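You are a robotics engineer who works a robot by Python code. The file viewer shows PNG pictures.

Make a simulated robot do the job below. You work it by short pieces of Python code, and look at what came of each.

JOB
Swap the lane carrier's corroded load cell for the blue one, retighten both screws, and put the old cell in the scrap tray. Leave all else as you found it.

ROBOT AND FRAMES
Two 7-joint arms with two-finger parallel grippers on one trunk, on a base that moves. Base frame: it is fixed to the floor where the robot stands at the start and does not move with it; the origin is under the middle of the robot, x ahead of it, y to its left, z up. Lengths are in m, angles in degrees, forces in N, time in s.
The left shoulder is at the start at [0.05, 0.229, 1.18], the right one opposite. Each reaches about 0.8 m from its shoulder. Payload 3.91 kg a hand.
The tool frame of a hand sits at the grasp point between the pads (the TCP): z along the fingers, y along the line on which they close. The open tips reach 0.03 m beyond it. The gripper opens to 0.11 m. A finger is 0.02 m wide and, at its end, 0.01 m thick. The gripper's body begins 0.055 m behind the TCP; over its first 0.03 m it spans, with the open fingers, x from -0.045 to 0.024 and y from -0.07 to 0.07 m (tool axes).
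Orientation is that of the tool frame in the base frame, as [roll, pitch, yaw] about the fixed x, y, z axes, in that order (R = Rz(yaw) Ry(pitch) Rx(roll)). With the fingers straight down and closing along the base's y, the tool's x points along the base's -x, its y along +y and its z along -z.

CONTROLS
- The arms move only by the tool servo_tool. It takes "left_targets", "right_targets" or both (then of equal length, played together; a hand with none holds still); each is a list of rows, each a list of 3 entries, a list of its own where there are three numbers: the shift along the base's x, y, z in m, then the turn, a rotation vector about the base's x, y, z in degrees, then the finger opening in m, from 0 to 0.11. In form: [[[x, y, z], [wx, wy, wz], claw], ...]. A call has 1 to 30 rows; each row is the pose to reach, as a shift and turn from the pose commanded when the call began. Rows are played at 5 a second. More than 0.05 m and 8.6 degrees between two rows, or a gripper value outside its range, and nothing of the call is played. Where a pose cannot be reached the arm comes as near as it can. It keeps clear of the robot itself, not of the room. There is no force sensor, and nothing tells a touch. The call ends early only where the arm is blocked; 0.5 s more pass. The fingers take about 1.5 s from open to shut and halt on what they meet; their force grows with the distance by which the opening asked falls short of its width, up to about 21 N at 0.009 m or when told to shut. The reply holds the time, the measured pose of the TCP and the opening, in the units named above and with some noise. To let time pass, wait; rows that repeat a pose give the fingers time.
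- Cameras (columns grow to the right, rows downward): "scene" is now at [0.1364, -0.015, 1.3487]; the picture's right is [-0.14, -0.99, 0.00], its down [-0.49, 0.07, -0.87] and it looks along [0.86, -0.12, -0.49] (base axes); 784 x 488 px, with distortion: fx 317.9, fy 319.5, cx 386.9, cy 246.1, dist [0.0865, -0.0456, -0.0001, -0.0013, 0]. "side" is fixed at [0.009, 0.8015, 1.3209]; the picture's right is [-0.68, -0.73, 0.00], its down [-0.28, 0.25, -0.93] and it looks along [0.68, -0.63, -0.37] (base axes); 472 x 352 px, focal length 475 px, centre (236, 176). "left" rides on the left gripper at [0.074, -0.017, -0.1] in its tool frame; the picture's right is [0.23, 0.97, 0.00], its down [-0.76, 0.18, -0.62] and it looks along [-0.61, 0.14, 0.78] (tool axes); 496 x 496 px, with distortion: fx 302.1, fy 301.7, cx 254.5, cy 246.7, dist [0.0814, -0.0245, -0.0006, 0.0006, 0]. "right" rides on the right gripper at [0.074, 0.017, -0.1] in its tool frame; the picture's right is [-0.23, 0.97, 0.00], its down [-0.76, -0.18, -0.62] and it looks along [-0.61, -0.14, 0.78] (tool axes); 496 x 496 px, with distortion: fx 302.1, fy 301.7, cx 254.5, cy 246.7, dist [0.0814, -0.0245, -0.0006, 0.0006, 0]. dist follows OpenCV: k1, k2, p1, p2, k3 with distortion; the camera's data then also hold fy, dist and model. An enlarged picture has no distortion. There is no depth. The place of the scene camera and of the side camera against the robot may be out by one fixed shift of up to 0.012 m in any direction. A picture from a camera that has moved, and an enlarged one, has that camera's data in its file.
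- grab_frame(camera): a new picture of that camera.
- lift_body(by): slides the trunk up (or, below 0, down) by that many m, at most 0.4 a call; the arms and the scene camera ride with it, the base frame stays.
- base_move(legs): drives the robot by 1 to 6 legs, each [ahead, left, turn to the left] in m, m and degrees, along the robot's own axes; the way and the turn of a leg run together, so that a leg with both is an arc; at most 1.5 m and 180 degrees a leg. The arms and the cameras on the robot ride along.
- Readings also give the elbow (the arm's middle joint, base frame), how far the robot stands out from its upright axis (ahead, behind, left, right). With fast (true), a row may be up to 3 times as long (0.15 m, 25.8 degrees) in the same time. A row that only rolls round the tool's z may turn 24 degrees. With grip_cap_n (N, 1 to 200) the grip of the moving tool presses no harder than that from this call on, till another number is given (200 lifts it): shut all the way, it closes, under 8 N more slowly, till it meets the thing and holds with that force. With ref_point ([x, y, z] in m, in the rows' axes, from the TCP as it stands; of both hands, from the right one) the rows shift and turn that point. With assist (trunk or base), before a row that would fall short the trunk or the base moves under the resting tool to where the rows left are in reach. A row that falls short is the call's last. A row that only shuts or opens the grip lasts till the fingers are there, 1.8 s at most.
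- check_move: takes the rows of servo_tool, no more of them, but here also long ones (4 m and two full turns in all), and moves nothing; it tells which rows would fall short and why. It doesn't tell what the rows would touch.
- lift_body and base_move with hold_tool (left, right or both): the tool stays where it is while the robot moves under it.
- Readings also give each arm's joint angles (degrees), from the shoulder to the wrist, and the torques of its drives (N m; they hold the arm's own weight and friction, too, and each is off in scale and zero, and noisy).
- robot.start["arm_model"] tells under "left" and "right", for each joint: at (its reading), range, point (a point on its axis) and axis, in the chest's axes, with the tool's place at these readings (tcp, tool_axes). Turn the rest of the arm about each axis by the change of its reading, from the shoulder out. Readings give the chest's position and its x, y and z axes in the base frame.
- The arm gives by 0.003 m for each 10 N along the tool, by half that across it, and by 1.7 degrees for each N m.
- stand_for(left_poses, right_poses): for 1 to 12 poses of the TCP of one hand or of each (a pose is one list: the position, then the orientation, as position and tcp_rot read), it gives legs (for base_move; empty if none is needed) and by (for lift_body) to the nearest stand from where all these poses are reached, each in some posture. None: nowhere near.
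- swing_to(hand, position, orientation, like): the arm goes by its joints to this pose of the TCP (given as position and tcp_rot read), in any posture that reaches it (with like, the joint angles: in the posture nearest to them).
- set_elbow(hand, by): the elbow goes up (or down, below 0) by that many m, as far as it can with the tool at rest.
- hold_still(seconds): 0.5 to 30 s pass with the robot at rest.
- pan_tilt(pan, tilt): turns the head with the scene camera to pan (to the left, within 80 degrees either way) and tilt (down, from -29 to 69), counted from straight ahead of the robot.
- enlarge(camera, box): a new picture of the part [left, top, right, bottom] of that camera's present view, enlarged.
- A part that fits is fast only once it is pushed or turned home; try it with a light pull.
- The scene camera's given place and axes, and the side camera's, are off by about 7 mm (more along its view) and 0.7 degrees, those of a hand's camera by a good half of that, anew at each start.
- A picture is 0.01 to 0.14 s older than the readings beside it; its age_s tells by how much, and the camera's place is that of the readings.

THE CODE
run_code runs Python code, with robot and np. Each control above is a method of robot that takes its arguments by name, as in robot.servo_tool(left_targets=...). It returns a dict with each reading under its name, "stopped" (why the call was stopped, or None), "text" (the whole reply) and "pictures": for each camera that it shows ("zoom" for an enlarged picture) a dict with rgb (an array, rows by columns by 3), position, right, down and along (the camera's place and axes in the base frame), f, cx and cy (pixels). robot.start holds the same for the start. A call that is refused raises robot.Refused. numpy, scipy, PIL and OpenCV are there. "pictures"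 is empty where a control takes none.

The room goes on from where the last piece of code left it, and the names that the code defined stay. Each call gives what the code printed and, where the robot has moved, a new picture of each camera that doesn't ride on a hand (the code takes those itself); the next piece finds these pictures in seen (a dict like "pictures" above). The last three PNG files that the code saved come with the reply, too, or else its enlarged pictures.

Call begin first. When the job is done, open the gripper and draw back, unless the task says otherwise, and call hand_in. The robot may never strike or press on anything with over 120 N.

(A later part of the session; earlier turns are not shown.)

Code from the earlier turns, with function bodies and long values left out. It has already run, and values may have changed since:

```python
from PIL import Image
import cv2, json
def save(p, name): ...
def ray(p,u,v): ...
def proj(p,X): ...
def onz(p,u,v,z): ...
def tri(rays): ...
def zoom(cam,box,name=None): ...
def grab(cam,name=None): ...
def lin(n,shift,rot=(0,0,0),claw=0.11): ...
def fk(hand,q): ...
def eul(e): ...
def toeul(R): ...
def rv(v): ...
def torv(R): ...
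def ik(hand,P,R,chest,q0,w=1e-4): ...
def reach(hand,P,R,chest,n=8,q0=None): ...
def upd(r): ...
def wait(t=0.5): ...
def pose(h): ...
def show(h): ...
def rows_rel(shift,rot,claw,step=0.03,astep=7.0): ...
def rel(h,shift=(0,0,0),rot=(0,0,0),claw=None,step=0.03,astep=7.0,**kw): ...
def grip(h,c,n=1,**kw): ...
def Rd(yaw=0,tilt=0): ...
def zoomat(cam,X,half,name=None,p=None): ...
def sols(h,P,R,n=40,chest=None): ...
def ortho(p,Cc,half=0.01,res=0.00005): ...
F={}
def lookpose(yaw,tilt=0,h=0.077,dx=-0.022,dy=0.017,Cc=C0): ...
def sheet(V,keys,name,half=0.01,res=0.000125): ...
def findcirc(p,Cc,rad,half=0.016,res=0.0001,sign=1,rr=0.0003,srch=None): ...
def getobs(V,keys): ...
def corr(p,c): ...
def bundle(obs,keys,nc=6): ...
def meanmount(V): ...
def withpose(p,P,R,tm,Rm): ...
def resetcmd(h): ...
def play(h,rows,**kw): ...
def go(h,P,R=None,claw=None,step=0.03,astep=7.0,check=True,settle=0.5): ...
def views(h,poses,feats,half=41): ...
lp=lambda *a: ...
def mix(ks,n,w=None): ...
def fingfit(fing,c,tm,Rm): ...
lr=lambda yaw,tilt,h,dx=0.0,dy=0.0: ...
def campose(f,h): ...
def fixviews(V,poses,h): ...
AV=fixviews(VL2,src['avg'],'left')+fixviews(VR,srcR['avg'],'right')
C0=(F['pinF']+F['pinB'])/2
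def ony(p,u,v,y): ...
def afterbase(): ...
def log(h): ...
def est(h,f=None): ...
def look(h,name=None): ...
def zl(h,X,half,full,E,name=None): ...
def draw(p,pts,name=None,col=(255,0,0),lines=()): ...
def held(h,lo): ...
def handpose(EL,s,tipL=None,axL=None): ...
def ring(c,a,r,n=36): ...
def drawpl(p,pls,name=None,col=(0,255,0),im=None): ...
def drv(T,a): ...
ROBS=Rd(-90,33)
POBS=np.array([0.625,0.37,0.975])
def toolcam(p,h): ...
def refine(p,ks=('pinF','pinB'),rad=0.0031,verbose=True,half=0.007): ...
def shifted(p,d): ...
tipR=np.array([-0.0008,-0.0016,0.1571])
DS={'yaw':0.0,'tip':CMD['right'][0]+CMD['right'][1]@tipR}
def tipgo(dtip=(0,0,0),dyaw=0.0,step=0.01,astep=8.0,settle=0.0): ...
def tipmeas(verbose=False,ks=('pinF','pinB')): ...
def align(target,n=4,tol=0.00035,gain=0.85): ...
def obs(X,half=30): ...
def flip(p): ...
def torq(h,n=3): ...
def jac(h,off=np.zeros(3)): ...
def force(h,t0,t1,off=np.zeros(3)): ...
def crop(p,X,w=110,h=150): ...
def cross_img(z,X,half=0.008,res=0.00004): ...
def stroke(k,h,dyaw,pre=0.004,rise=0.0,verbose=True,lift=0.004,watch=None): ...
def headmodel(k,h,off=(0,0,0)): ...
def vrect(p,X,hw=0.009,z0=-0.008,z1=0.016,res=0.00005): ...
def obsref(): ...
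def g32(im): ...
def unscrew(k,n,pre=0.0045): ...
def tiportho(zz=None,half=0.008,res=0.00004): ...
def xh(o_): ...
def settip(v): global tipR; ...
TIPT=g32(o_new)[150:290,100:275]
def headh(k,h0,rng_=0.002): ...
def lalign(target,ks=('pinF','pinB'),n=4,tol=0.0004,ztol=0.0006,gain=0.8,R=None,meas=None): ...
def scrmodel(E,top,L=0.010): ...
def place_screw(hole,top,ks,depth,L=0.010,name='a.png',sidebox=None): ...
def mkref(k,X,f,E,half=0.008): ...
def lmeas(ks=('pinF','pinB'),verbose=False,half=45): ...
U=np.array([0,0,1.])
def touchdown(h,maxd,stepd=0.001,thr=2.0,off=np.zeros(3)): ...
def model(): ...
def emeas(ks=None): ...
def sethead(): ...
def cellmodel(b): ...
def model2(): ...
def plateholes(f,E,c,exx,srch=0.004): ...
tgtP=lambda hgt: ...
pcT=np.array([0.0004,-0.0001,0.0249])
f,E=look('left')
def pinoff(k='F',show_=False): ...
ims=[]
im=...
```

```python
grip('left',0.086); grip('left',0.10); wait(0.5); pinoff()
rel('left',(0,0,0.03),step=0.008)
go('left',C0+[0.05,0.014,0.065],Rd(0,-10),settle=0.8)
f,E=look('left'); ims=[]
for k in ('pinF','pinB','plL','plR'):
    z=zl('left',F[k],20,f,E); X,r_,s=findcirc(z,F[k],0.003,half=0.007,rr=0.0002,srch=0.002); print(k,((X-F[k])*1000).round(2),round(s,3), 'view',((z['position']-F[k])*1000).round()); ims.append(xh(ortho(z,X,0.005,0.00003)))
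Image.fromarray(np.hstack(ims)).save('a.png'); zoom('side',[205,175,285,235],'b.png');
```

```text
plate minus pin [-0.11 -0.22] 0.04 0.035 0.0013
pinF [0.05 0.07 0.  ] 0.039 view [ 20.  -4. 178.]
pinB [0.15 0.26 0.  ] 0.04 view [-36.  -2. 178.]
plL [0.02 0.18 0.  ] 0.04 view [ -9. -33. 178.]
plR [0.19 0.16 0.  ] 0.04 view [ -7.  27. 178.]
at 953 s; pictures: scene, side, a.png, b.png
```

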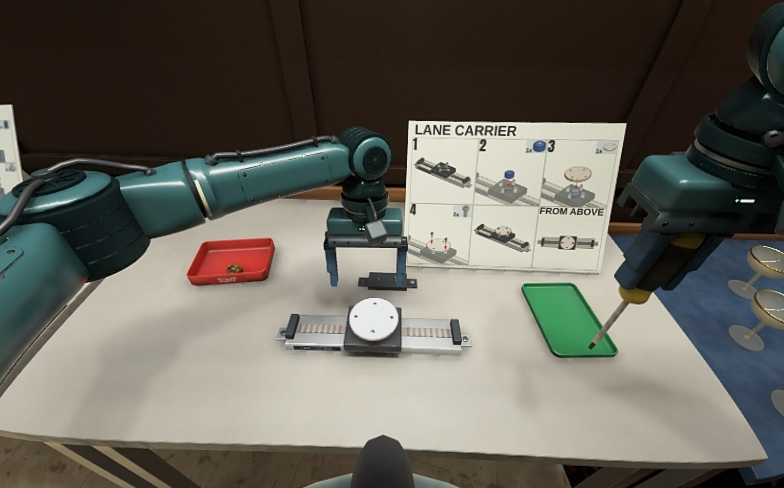

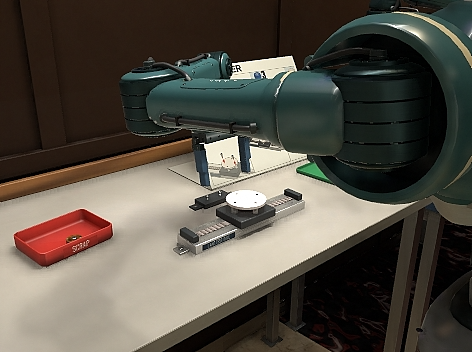

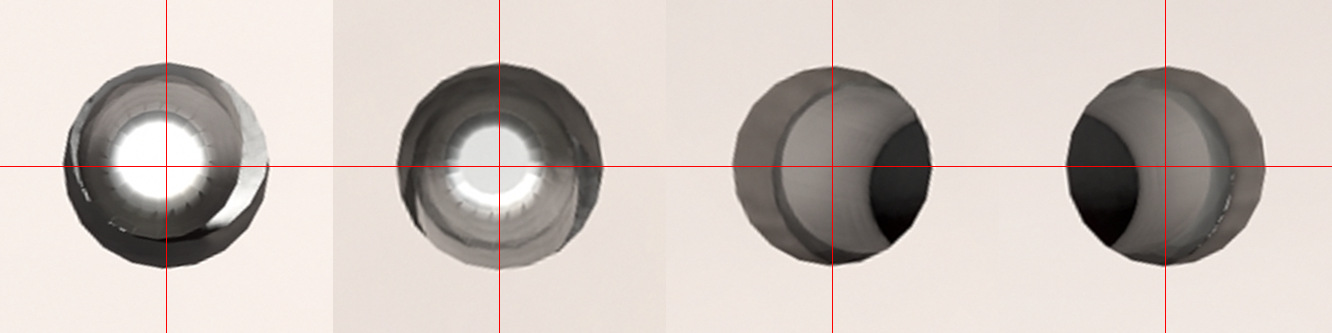

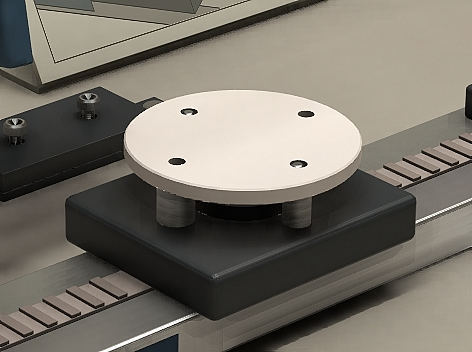

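```python
HC=(F['holL']+F['holR'])/2; HV=[]
go('left',[0.70,0.20,0.99],Rd(0))
for yaw,tilt,h in [(-90,28,0.06),(0,15,0.075)]:
    P_,R_=lookpose(yaw,tilt,h,0.0,0.0,Cc=HC+[0,0,0.006]); go('left',P_,R_,claw=0.09,settle=0.8)
    f,E=look('left'); HV.append([zl('left',F[k]+[0,0,0.005],20,f,E) for k in('holL','holR')])
def upscrew(hole,h,dx=0,dy=0):
    c=hole+[dx,dy,h]; return [ring(c,U,0.0036),ring(c-U*0.004,U,0.00475),ring(hole,U,0.0031)]
Image.fromarray(np.vstack([np.hstack([drawpl(z,upscrew(F[k],0.008))[::-1,::-1] for z,k in zip(v,('holL','holR'))]) for v in HV])).save('a.png')
```

```text
at 963 s; pictures: scene, side, a.png
```

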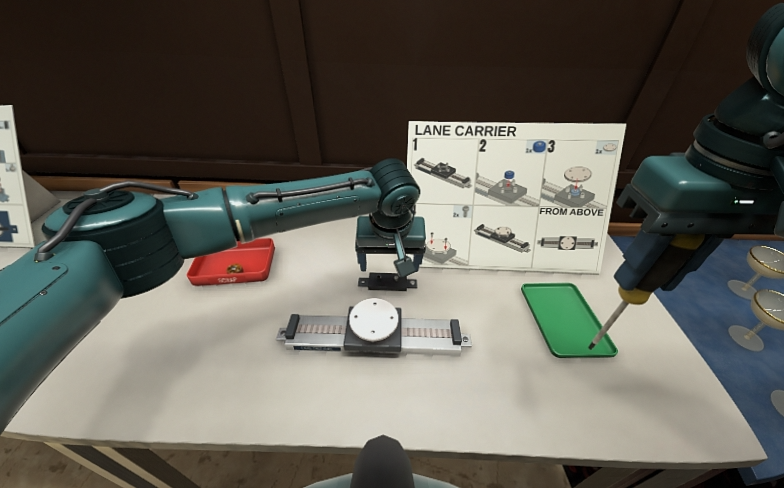

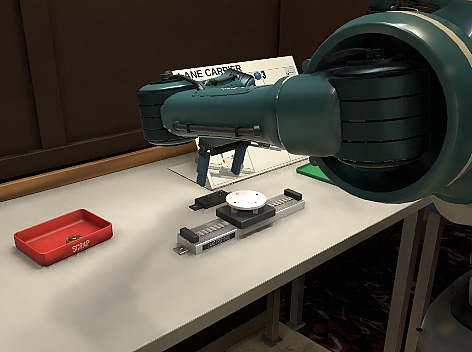

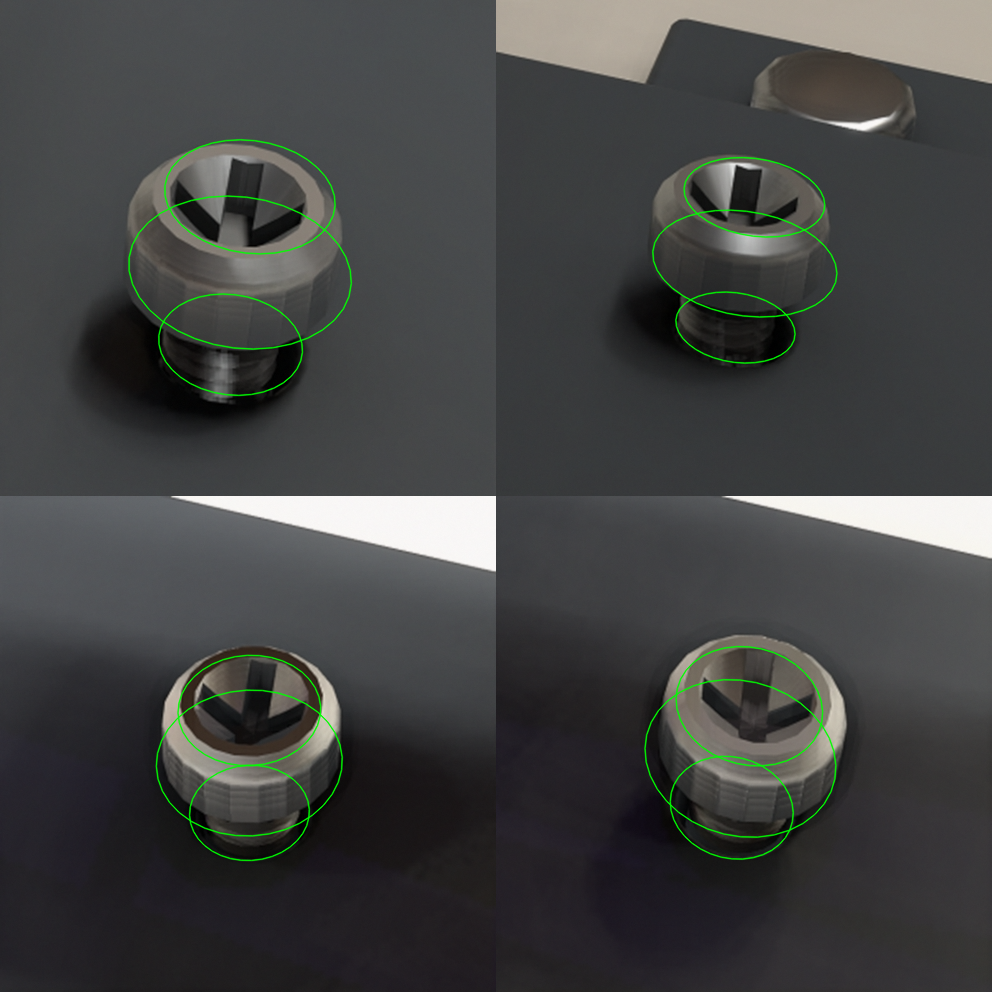

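```python
def pickscrew(top):
    go('left',top+[0,0,0.05],Rd(0),claw=0.022)
    E,f=emeas(); rel('left',top+[0,0,0.027]-E[0],torv(Rd(0)@E[1].T),step=0.006); wait(0.5)
    E,f=lalign(top+[0,0,0.0238],gain=0.6,n=7,meas=emeas,tol=0.0005,ztol=0.0005)
    i0=drawpl(zl('left',top,30,f,E),[ring(top,U,0.0036)])
    grip('left',0.013); grip('left',0.0,grip_cap_n=12); wait(1.0); show('left')
    E,f=emeas(); tT=E[1].T@(top-E[0]); print('top in tool',tT)
    t0=torq('left',2)
    rel('left',(0,0,0.003),step=0.001); wait(0.5); fo=force('left',t0,torq('left',2)); print(fo)
    if abs(fo[2])>3: raise RuntimeError('resists')
    rel('left',(0,0,0.009),step=0.0015); wait(0.5); held('left',0.007)
    go('left',[top[0],top[1],0.978],Rd(0),step=0.012); held('left',0.007)
    return tT,i0
topS,i0=pickscrew(F['holL']+[0.0005,-0.0001,0.0082])
go('left',F['plL']+[0,0,0.058],Rd(0),step=0.012); held('left',0.007)
def toolview(top):
    z=toolcam(zoom('left',[232,180,272,220]),'left'); return drawpl(z,scrmodel((np.zeros(3),np.eye(3)),top)),z
i1,zS=toolview(topS)
Image.fromarray(np.hstack([i0,i1,zS['rgb']])).save('a.png'); zoom('side',[210,170,255,205],'b.png');
```

```text
err [-1.19 -0.18 -3.34] [0. 0. 0.]
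  err [-0.02 -0.36 -0.65] [0. 0. 0.]
  err [-0.2  -0.28 -0.93] [0. 0. 0.]
  err [-0.24  0.95 -0.51] [0. 0. 0.]
  err [-0.47  0.04  0.59] [0. 0. 0.]
  err [-0.37  0.9   0.78] [0. 0. 0.]
  err [ 0.51 -0.61 -1.11] [0. 0. 0.]
  err [ 1.48 -0.39  1.16] [0. 0. 0.]
left [0.7509, 0.1835, 0.903] [-179.9, -0.2, -179.9] gap 0.0083 q [75.6, 0.4, -85.5, 45.5, 76.8, -83.0, 45.3] chest [0.1794, 0.1685, 1.2093]
top in tool [-0.0008 -0.0008  0.0232]
[-0.0904 -0.2479 -0.1722]
at 986 s; pictures: scene, side, a.png, b.png
```

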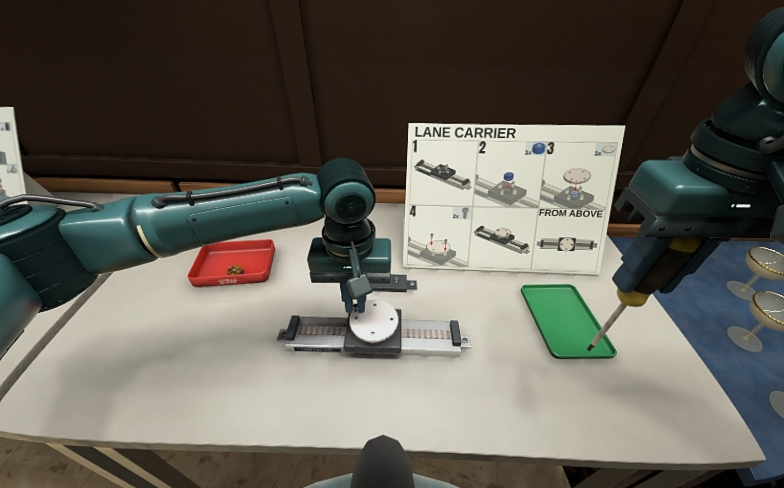

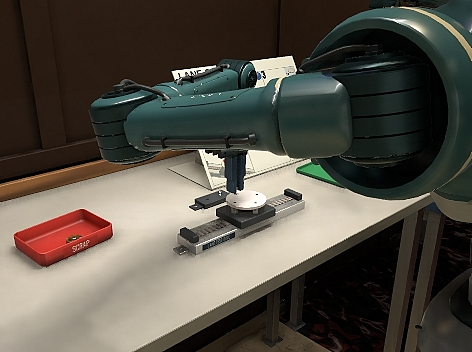

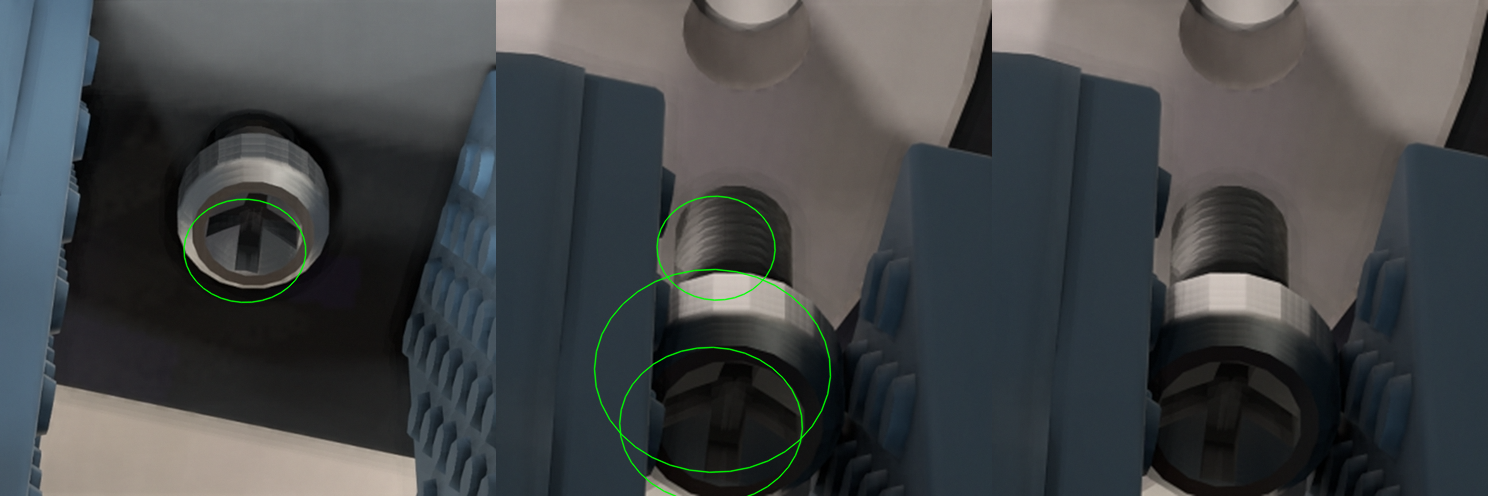

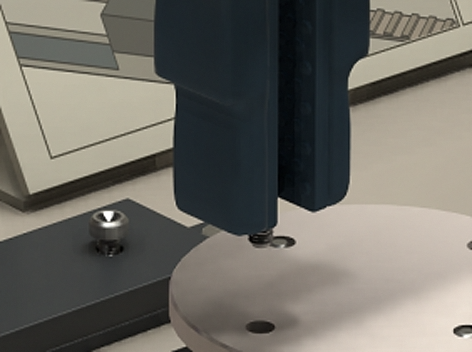

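```python
topS=np.array([-0.0003,0.0,0.0232])
i1,_=toolview(topS)
def hover_screw(hole,top,ks,L=0.010,n=10):
    tipS=top+[0,0,0.004+L]; tgt=lambda hgt: hole+[0,0,hgt]-Rd(0)@tipS
    E,f=lmeas(ks); rel('left',tgt(0.003)-E[0],torv(Rd(0)@E[1].T),step=0.004); wait(0.5)
    E,f=lalign(tgt(0.0018),ks,gain=0.5,n=n,tol=0.0003,ztol=0.0008)
    return E,f,tgt
def sideimg(hole):
    ps_=grab('side'); u,v=proj(ps_,hole)[0]; return ps_,u,v
E,f,tgt=hover_screw(F['plL'],topS,('pinF',))
i2=drawpl(zl('left',F['plL'],20,f,E),scrmodel(E,topS)+[ring(F['plL'],U,0.0029)])
Image.fromarray(np.hstack([i1,i2])).save('a.png'); zsd=zoom('side',[222,191,246,209],'b.png')
```

```text
err [-0.32  0.35 -2.28] [0. 0. 0.]
  err [-0.33  0.36 -1.27] [0. 0. 0.]
  err [ 0.74  0.42 -0.08] [0. 0. 0.]
  err [-0.4   0.4  -0.26] [0. 0. 0.]
  err [-0.34  0.45 -0.25] [0. 0. 0.]
  err [ 0.56 -0.53  0.24] [0. 0. 0.]
  err [ 0.51  0.53 -0.88] [0. 0. 0.]
  err [0.44 0.58 0.28] [0. 0. 0.]
  err [ 0.29 -0.8  -0.08] [0. 0. 0.]
  err [0.12 0.27 0.17] [0. 0. 0.]
at 996 s; pictures: scene, side, a.png, b.png
```

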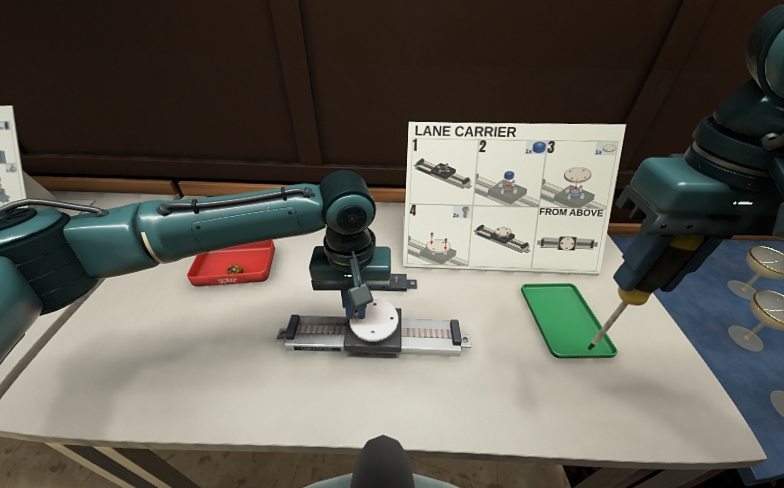

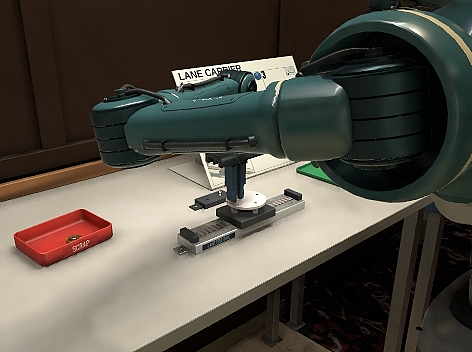

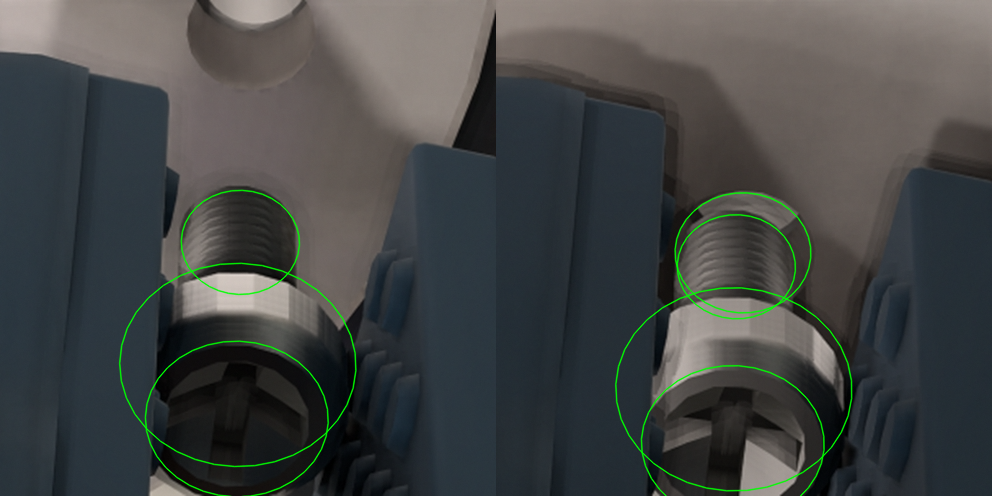

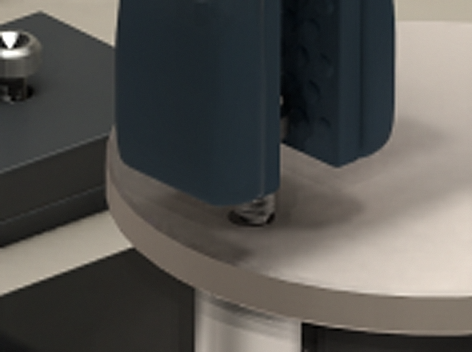

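```python
def insert_screw(hole,top,tgt,ks,first=(0,0,0),maxn=10):
    t0=torq('left',3); ims=[]
    for i in range(maxn):
        rel('left',np.array([0,0,-0.001])+(np.array(first) if i==0 else 0))
        fo=force('left',t0,torq('left',2)); E,f=lmeas(ks); e=(E[0]-tgt(0))*1000; print('  in',i,e.round(2),fo.round(1))
        ims.append(drawpl(zl('left',hole,25,f,E),scrmodel(E,top)))
        if abs(fo[2])>1.5 or e[2]<-6.3: break
    Image.fromarray(np.hstack([ims[min(2,len(ims)-1)],ims[-1]])).save('a.png')
topS=np.array([-0.0002,-0.0001,0.0232])
insert_screw(F['plL'],topS,tgt,('pinF',),first=(0,0.0002,0)); zoom('side',[222,191,246,209],'b.png');
```

```text
in 0 [ 0.44 -0.07  1.43] [ 0.3  0.1 -0.2]
  in 1 [ 0.45 -0.15  0.06] [-0.  -0.3  0.2]
  in 2 [ 0.54 -0.25 -1.16] [-0.   0.   0.2]
  in 3 [-0.29  0.11 -2.59] [ 0.1 -0.6 -0.1]
  in 4 [ 0.59  0.07 -3.36] [-0.  -0.1  0.2]
  in 5 [ 0.71  0.09 -4.75] [ 0.1 -0.5  0.4]
  in 6 [ 0.29  0.33 -5.6 ] [ 0.9 -0.9  1.1]
  in 7 [ 0.37  0.24 -5.78] [ 0.7 -3.1  0.2]
  in 8 [ 0.38  0.23 -6.01] [ 0.8 -3.  -1.7]
at 1011 s; pictures: scene, side, a.png, b.png
```

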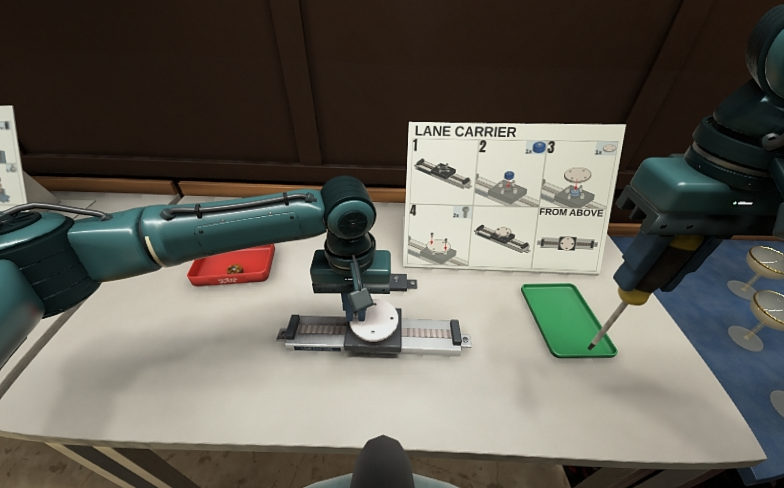

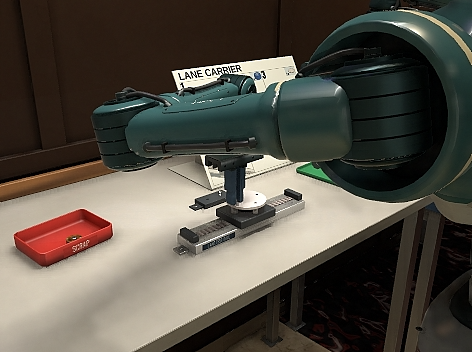

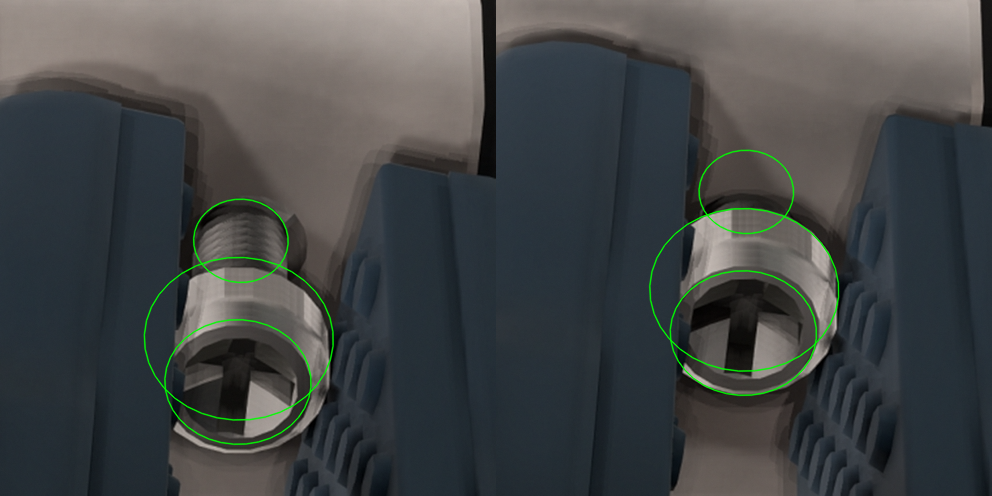

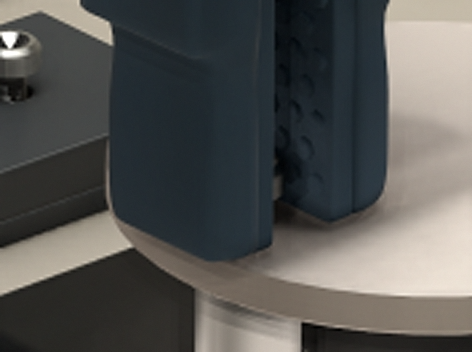

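```python
rel('left',(0,0,0.0008)); grip('left',0.02); wait(0.5)
rel('left',(0,0,0.02),step=0.005); wait(0.5)
E,f=lmeas(('pinF',)); iA=drawpl(zl('left',F['scrL'],25,f,E),headmodel('scrL',0.004))
go('left',[F['scrL'][0],F['scrL'][1],0.985],Rd(0))
go('left',[F['holR'][0],F['holR'][1],0.98],Rd(0))
topS,i0=pickscrew(F['holR']+[0.0003,-0.0002,0.0082])
go('left',F['plR']+[0,0,0.058],Rd(0),step=0.012); held('left',0.007)
i1,zS=toolview(topS)
Image.fromarray(np.hstack([iA,i0,i1])).save('a.png'); zoom('side',[225,170,270,205],'b.png');
```

```text
err [-0.89 -0.17 -2.96] [0. 0. 0.]
  err [-0.42 -0.38 -0.97] [0. 0. 0.]
  err [ 0.42  0.46 -0.16] [0. 0. 0.]
  err [ 0.43 -0.08 -0.25] [0. 0. 0.]
left [0.7517, 0.1463, 0.903] [179.9, -0.2, -179.9] gap 0.0084 q [76.6, -7.2, -87.0, 36.9, 78.3, -82.4, 44.6] chest [0.1792, 0.1697, 1.2084]
top in tool [-0.0003 -0.0002  0.024 ]
[-0.0497 -0.1222  0.0985]
at 1036 s; pictures: scene, side, a.png, b.png
```

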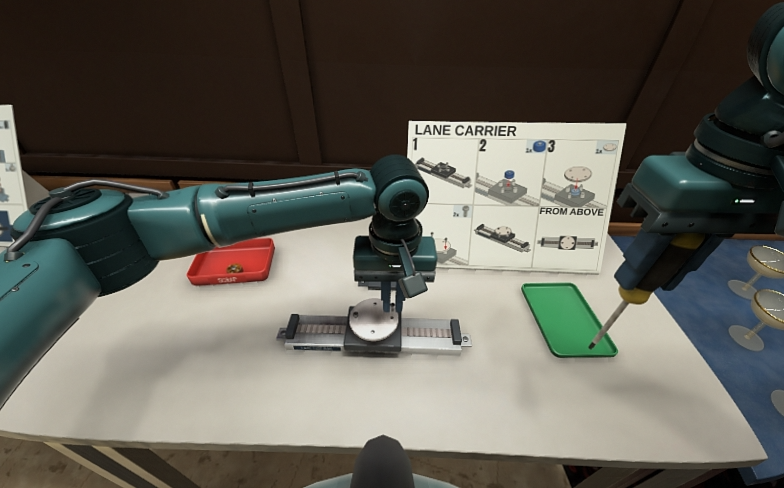

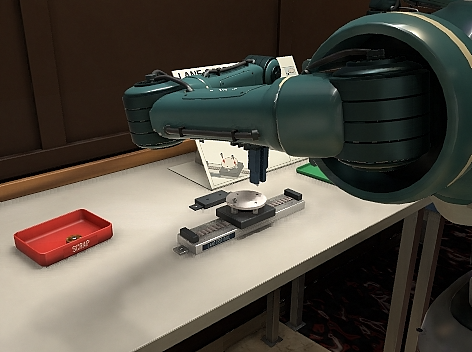

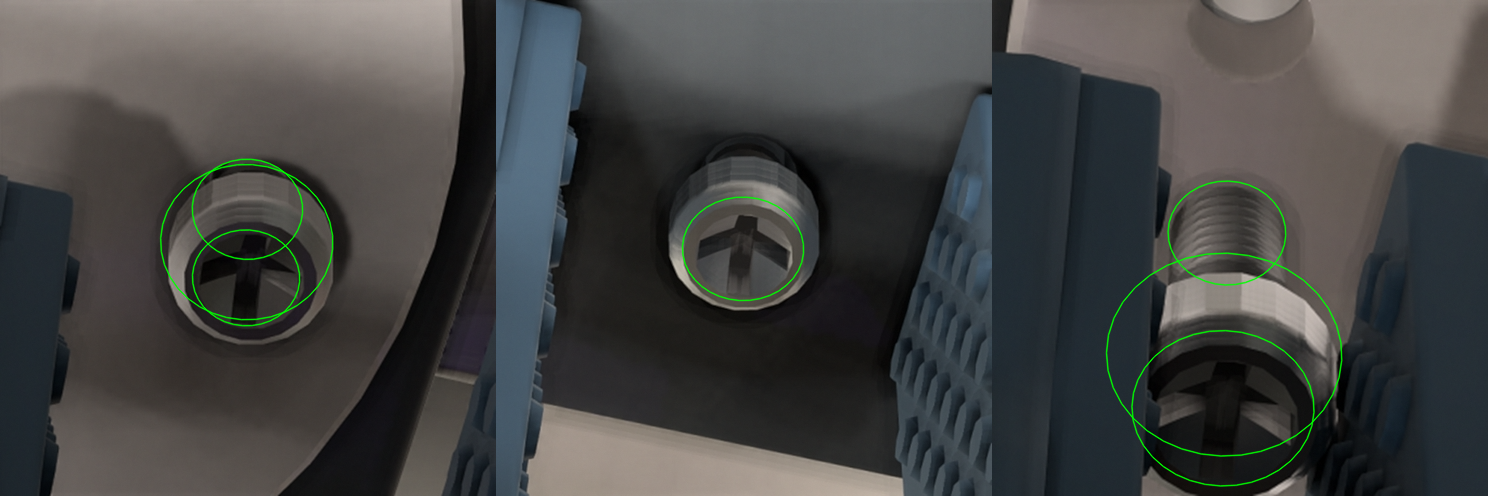

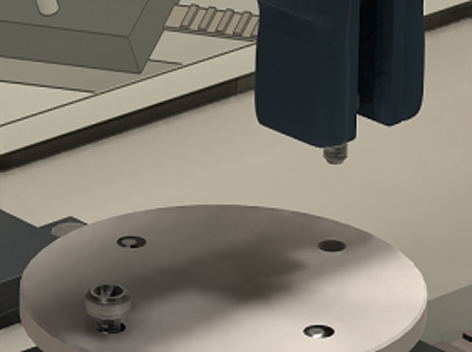

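```python
topS=np.array([-0.0004,-0.0001,0.0238])
E,f,tgt=hover_screw(F['plR'],topS,('pinF',),n=12)
i2=drawpl(zl('left',F['plR'],20,f,E),scrmodel(E,topS)+[ring(F['plR'],U,0.0029)])
Image.fromarray(i2).save('a.png'); zsd=zoom('side',[245,184,269,202],'b.png')
```

```text
err [-0.58  0.42  0.07] [0. 0. 0.]
  err [-0.59  0.4  -0.14] [0. 0. 0.]
  err [ 0.43  0.48 -0.25] [0. 0. 0.]
  err [-0.01 -0.01 -0.08] [0. 0. 0.]
at 1041 s; pictures: scene, side, a.png, b.png
```

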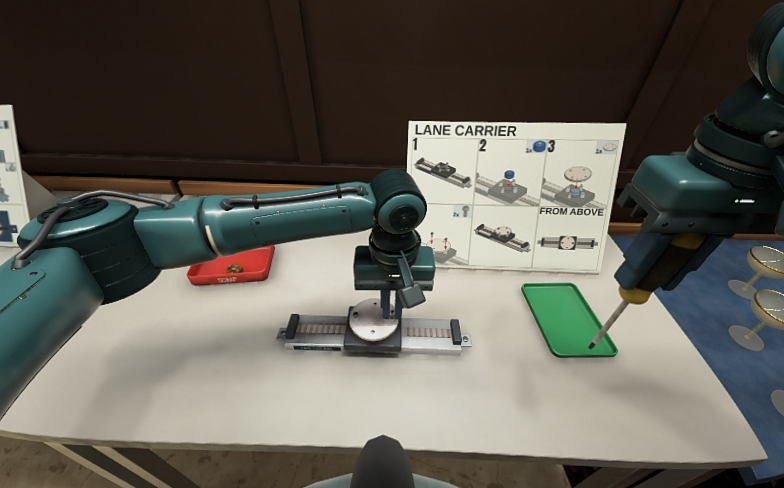

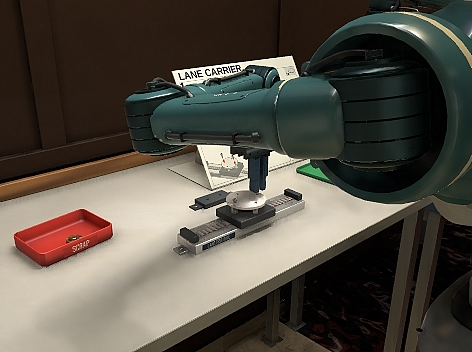

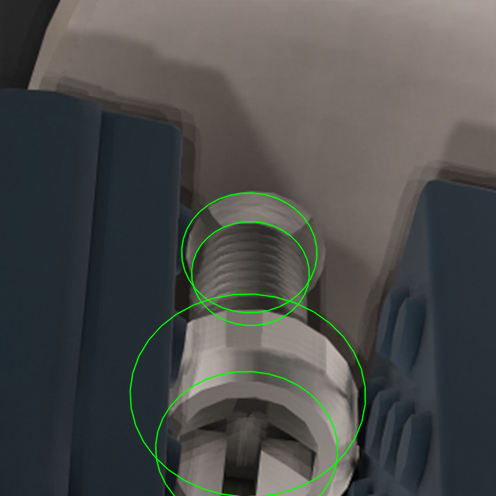

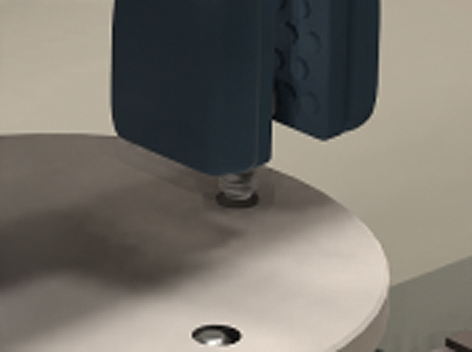

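```python
insert_screw(F['plR'],topS,tgt,('pinF',),first=(0,0.0001,0)); zoom('side',[245,184,269,202],'b.png');
```

```text
in 0 [-0.08 -0.2   1.26] [ 0.2 -0.5 -0.4]
  in 1 [-0.2   0.67  0.63] [-0.1 -0.3 -0.1]
  in 2 [-0.12  0.65 -0.62] [-0.1 -0.2 -0. ]
  in 3 [-0.1   0.56 -1.61] [-0.1 -0.5 -0.2]
  in 4 [-0.12  0.44 -2.6 ] [-0.  -0.4 -0.2]
  in 5 [-0.07  0.39 -3.6 ] [-0.1 -0.4 -0.2]
  in 6 [-0.09  0.26 -4.65] [-0.1 -0.3 -0.3]
  in 7 [ 0.07  0.45 -5.92] [-0.4 -0.7  0.3]
  in 8 [ 0.08  0.49 -6.04] [-0.2 -0.4 -2.4]
at 1056 s; pictures: scene, side, a.png, b.png
```

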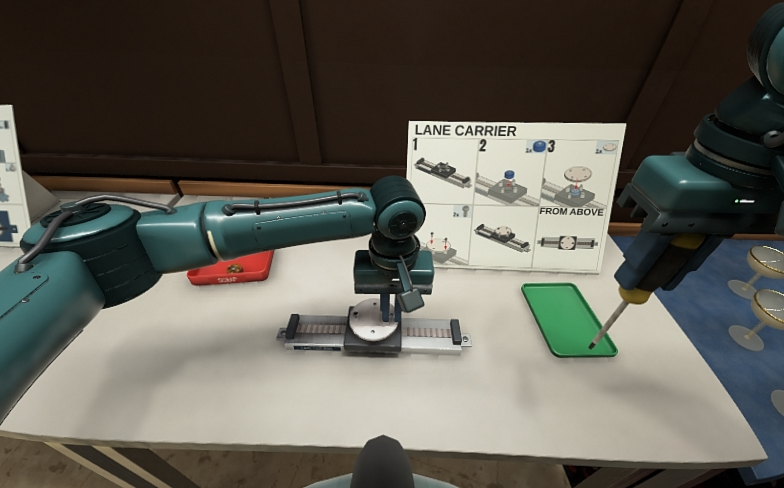

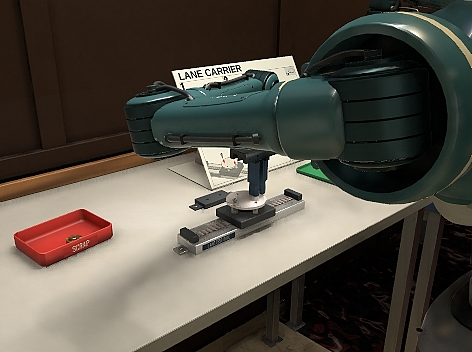

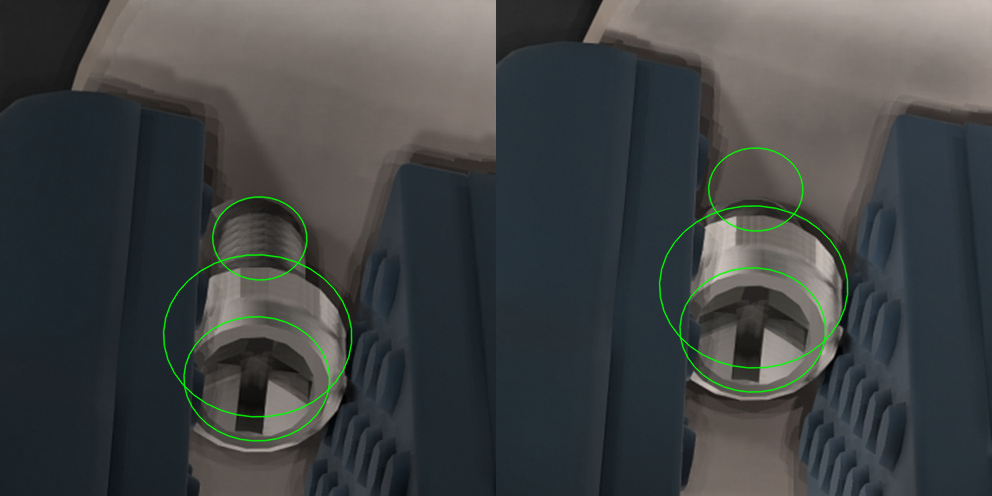

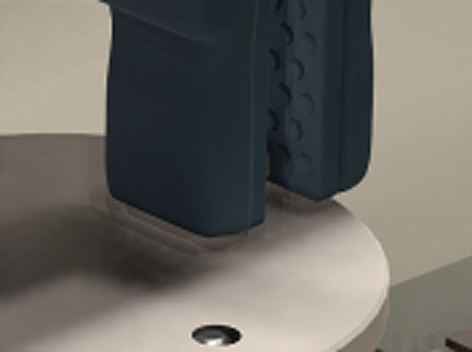

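```python
rel('left',(0,0,0.0008)); grip('left',0.02); wait(0.5)
rel('left',(0,0,0.025),step=0.005); wait(0.5)
go('left',[0.62,0.30,1.01],Rd(-45,10),claw=0.11)
go('left',POBS,ROBS); grip('left',0.11,grip_cap_n=200)
go('right',[F['scrL'][0],F['scrL'][1],1.125],Rd(0),step=0.02); held('right',0.027)
DS['yaw']=0.0; settip(tipR)
tipgo((0,0,-0.018),14.5,settle=0.5); show('right')
o_now=tiportho(0.153); m=cv2.matchTemplate(g32(o_now),TIPT,cv2.TM_CCOEFF_NORMED); i,j=np.unravel_index(np.argmax(m),m.shape); print('tip shift mm',-(i-150)*0.04,(j-100)*0.04,m.max())
t,z=tipmeas(True); print(t)
hl=headh('scrL',0.004); hr=headh('scrR',0.004); print(hl[0],hl[1],hl[3],hr[0],hr[1],hr[3])
Image.fromarray(np.hstack([xh(o_now),cross_img(z,F['scrL']+[0,0,0.004]),cross_img(z,F['scrR']+[0,0,0.004])])).save('a.png')
Image.fromarray(np.hstack([hl[2],hr[2]])).save('b.png')
```

```text
right [0.6217, 0.2176, 1.1061] [180.0, 0.2, -165.7] gap 0.0295 q [105.4, 5.5, -93.4, 81.7, -74.7, 90.2, -118.4] chest [0.1788, 0.1693, 1.2084]
tip shift mm 0.0 0.4 0.47087502
   pinF [0.1196 0.6626 0.    ] [ 0.1279  0.6572 -0.0497] 0.037
   pinB [0.1972 0.6985 0.    ] [ 0.1998  0.6977 -0.0071] 0.04
[0.6232 0.2178 0.9497]
0.0039000000000000003 0.97165626 -0.4 0.00385 0.88006014 -0.4
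at 1070 s; pictures: scene, side, a.png, b.png
```

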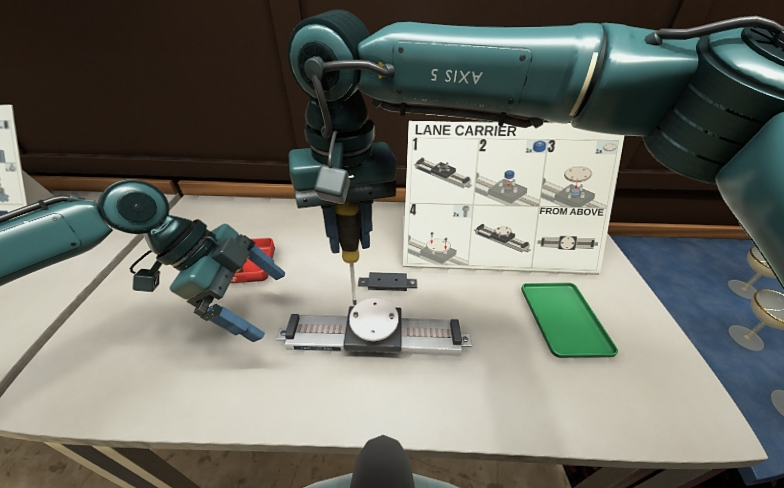

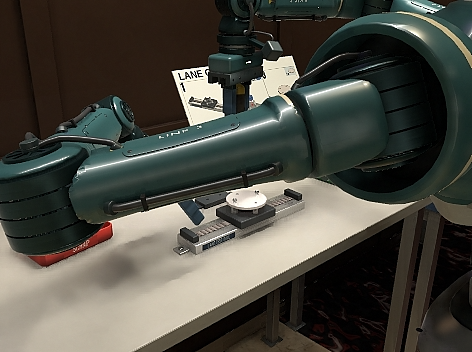

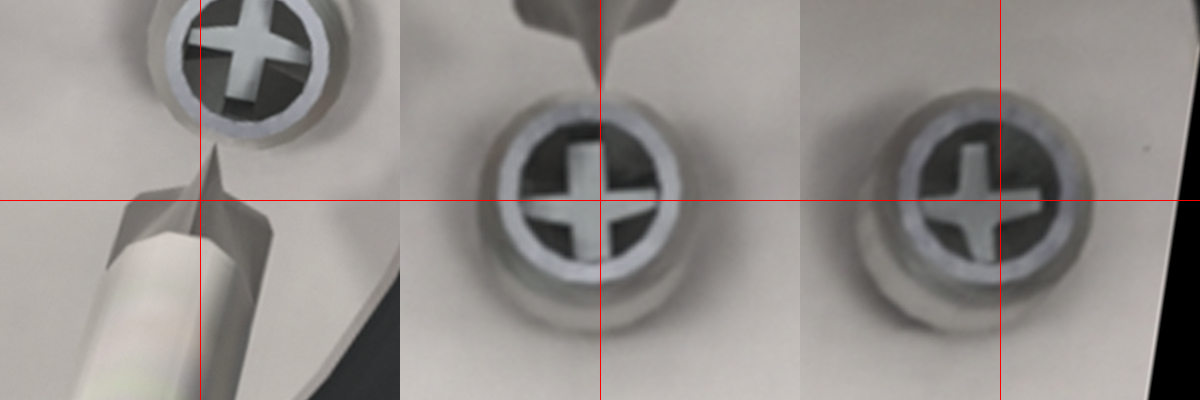

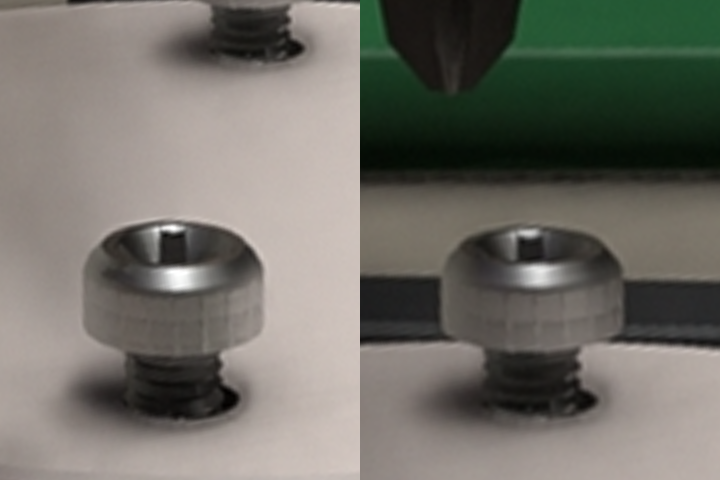

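```python
settip([-0.0008,-0.00015,0.1571])
F0={k:F[k].copy() for k in('scrL','scrR')}
for k in F0: F[k]=F0[k]+[0.00035,0.00035,0]
HH={'scrL':0.0039,'scrR':0.00385}; TURN={'scrL':0.0,'scrR':0.0}
def screwin(k,n,pre=0.0045,dy=270,rewind=True):
    ims=[]
    for i in range(n):
        if DS['yaw']<0: tipgo((0,0,0),270,settle=0.5)
        im=stroke(k,HH[k],-dy,pre=pre,rise=-0.0008*dy/360,lift=0.0055); TURN[k]+=dy
        h,s,v,lat=headh(k,HH[k]-0.0006); print('   turns',TURN[k]/360,'head',round(h*1000,2),'match',round(s,2),'lat',round(lat,2))
        ims.append(v); dh=h-HH[k]; HH[k]=h
        if abs(dh+0.0008*dy/360)>0.00025: print('sink differs'); break
    Image.fromarray(np.hstack(ims)).save('a.png'); Image.fromarray(np.hstack(im)).save('b.png')
tipgo(F['scrL']+[0,0,0.011]-t,0,step=0.005,settle=0.5)
screwin('scrL',1)
```

```text
scrL above [-0.  -0.4  3.7] seat [ 0.2 -0.1  0.4] [ 0.  1. -7.] end [0.3 0.1 0.2] [ 5. -2. -9.] tq7 -0.04 gap 0.0295
   turns 0.75 head 3.4 match 0.92 lat 0.05
at 1085 s; pictures: scene, side, a.png, b.png
```

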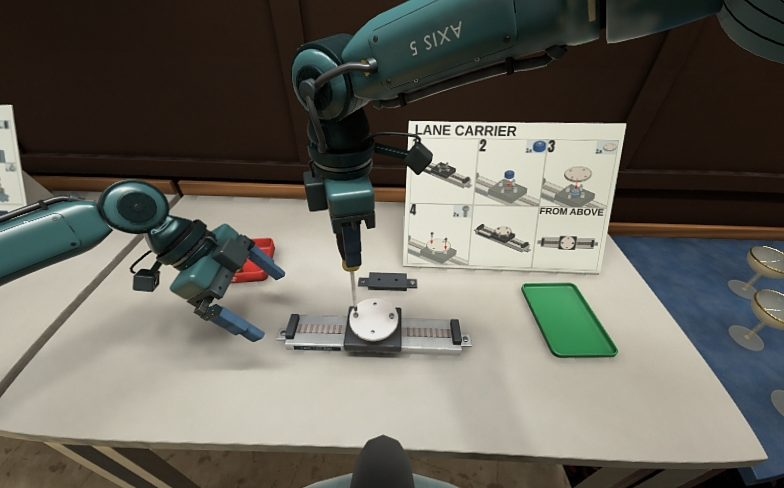

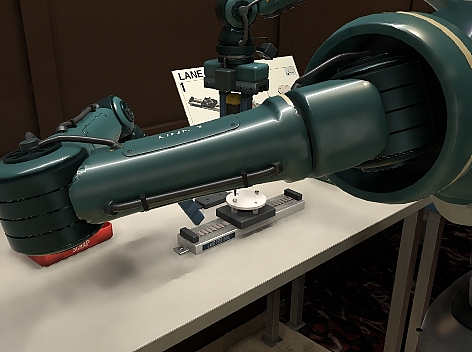

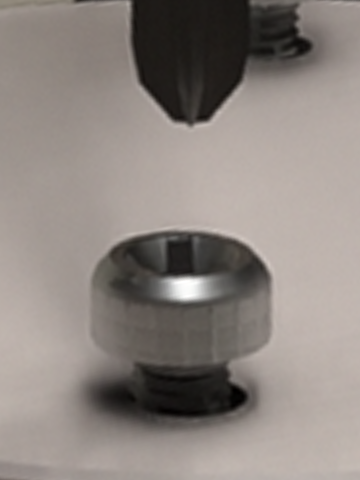

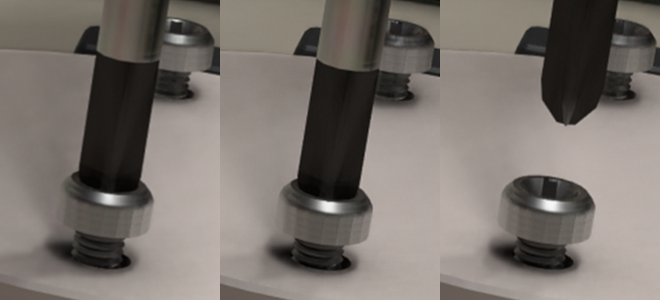

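```python
def goscrew(k):
    tipgo((0,0,0.008),0,step=0.004,settle=0.5)
    t,z=tipmeas(); tipgo(np.r_[(F[k]-t)[:2],0],(14.5-DS['yaw']),step=0.01,settle=0.5)
    t,z=tipmeas(); tipgo(F[k]+[0,0,HH[k]+0.006]-t,0,step=0.004,settle=0.5)
goscrew('scrR')
screwin('scrR',1)
```

```text
scrR above [-0.   0.5  3.2] seat [-0.1  0.   0.7] [ 0.  1. -9.] end [ 0.  -0.2 -0.1] [  4.   0. -13.] tq7 -0.01 gap 0.0295
   turns 0.75 head 3.4 match 0.89 lat -0.05
at 1109 s; pictures: scene, side, a.png, b.png
```

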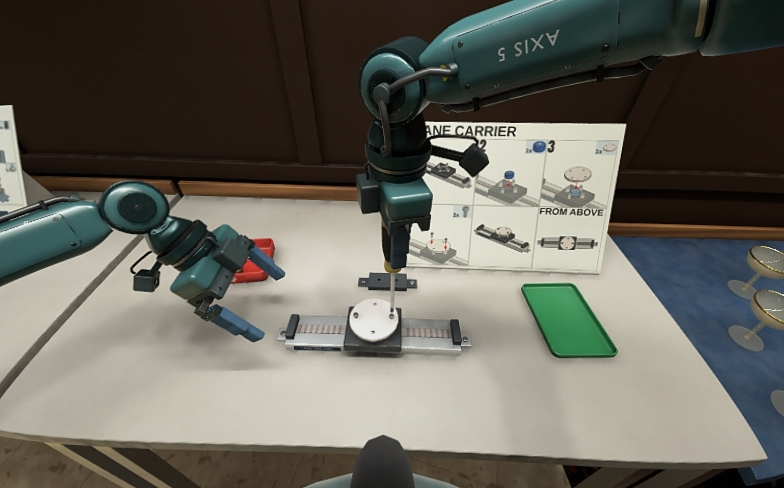

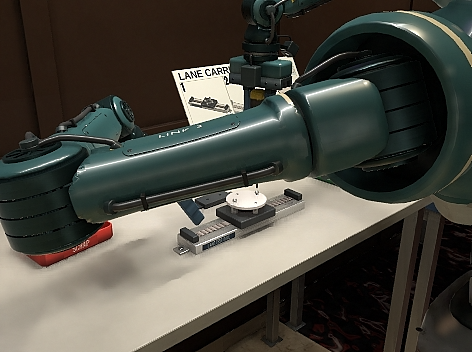

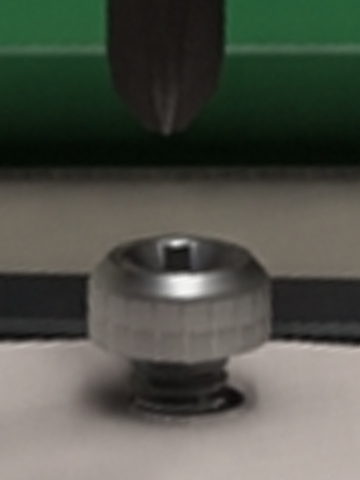

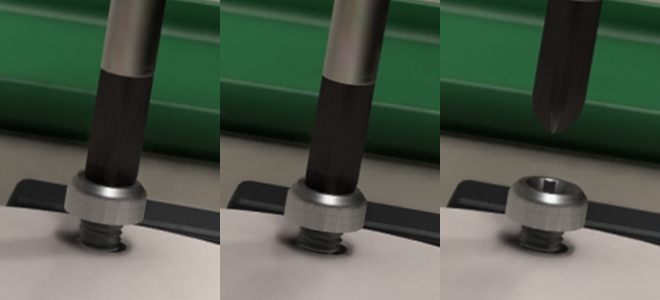

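```python
screwin('scrR',5)
```

```text
scrR above [-0.  -0.1  2. ] seat [-0.2 -0.4  0.1] [ 0.  0. -7.] end [ 0.3 -0.3 -0.4] [  3.  -0. -10.] tq7 -0.06 gap 0.0295
   turns 1.5 head 2.8 match 0.89 lat -0.05
scrR above [-0.2 -0.2  3.9] seat [ 0.1 -0.1 -1. ] [ 0.  1. -9.] end [ 0.1 -0.3 -1. ] [  3.   0. -11.] tq7 -0.03 gap 0.0295
   turns 2.25 head 2.15 match 0.86 lat -0.1
scrR above [0.1 0.5 3.1] seat [ 0.1 -0.  -1.6] [ 0.  1. -7.] end [ 0.1 -0.2 -1.9] [ 3. -1. -9.] tq7 -0.02 gap 0.0295
   turns 3.0 head 1.6 match 0.94 lat -0.05
scrR above [-0.3  0.4  3.4] seat [-0.1 -0.2 -2.1] [ 0.  0. -7.] end [ 0.2 -0.2 -2.4] [ 3. -0. -9.] tq7 -0.02 gap 0.0295
   turns 3.75 head 1.0 match 0.92 lat -0.1
scrR above [0.2 0.1 3.3] seat [ 0.  -0.1 -2. ] [ 1.  1. -9.] end [ 0.1 -0.2 -3.3] [  3.   0. -10.] tq7 -0.03 gap 0.0295
   turns 4.5 head 0.4 match 0.97 lat -0.1
at 1218 s; pictures: scene, side, a.png, b.png
```

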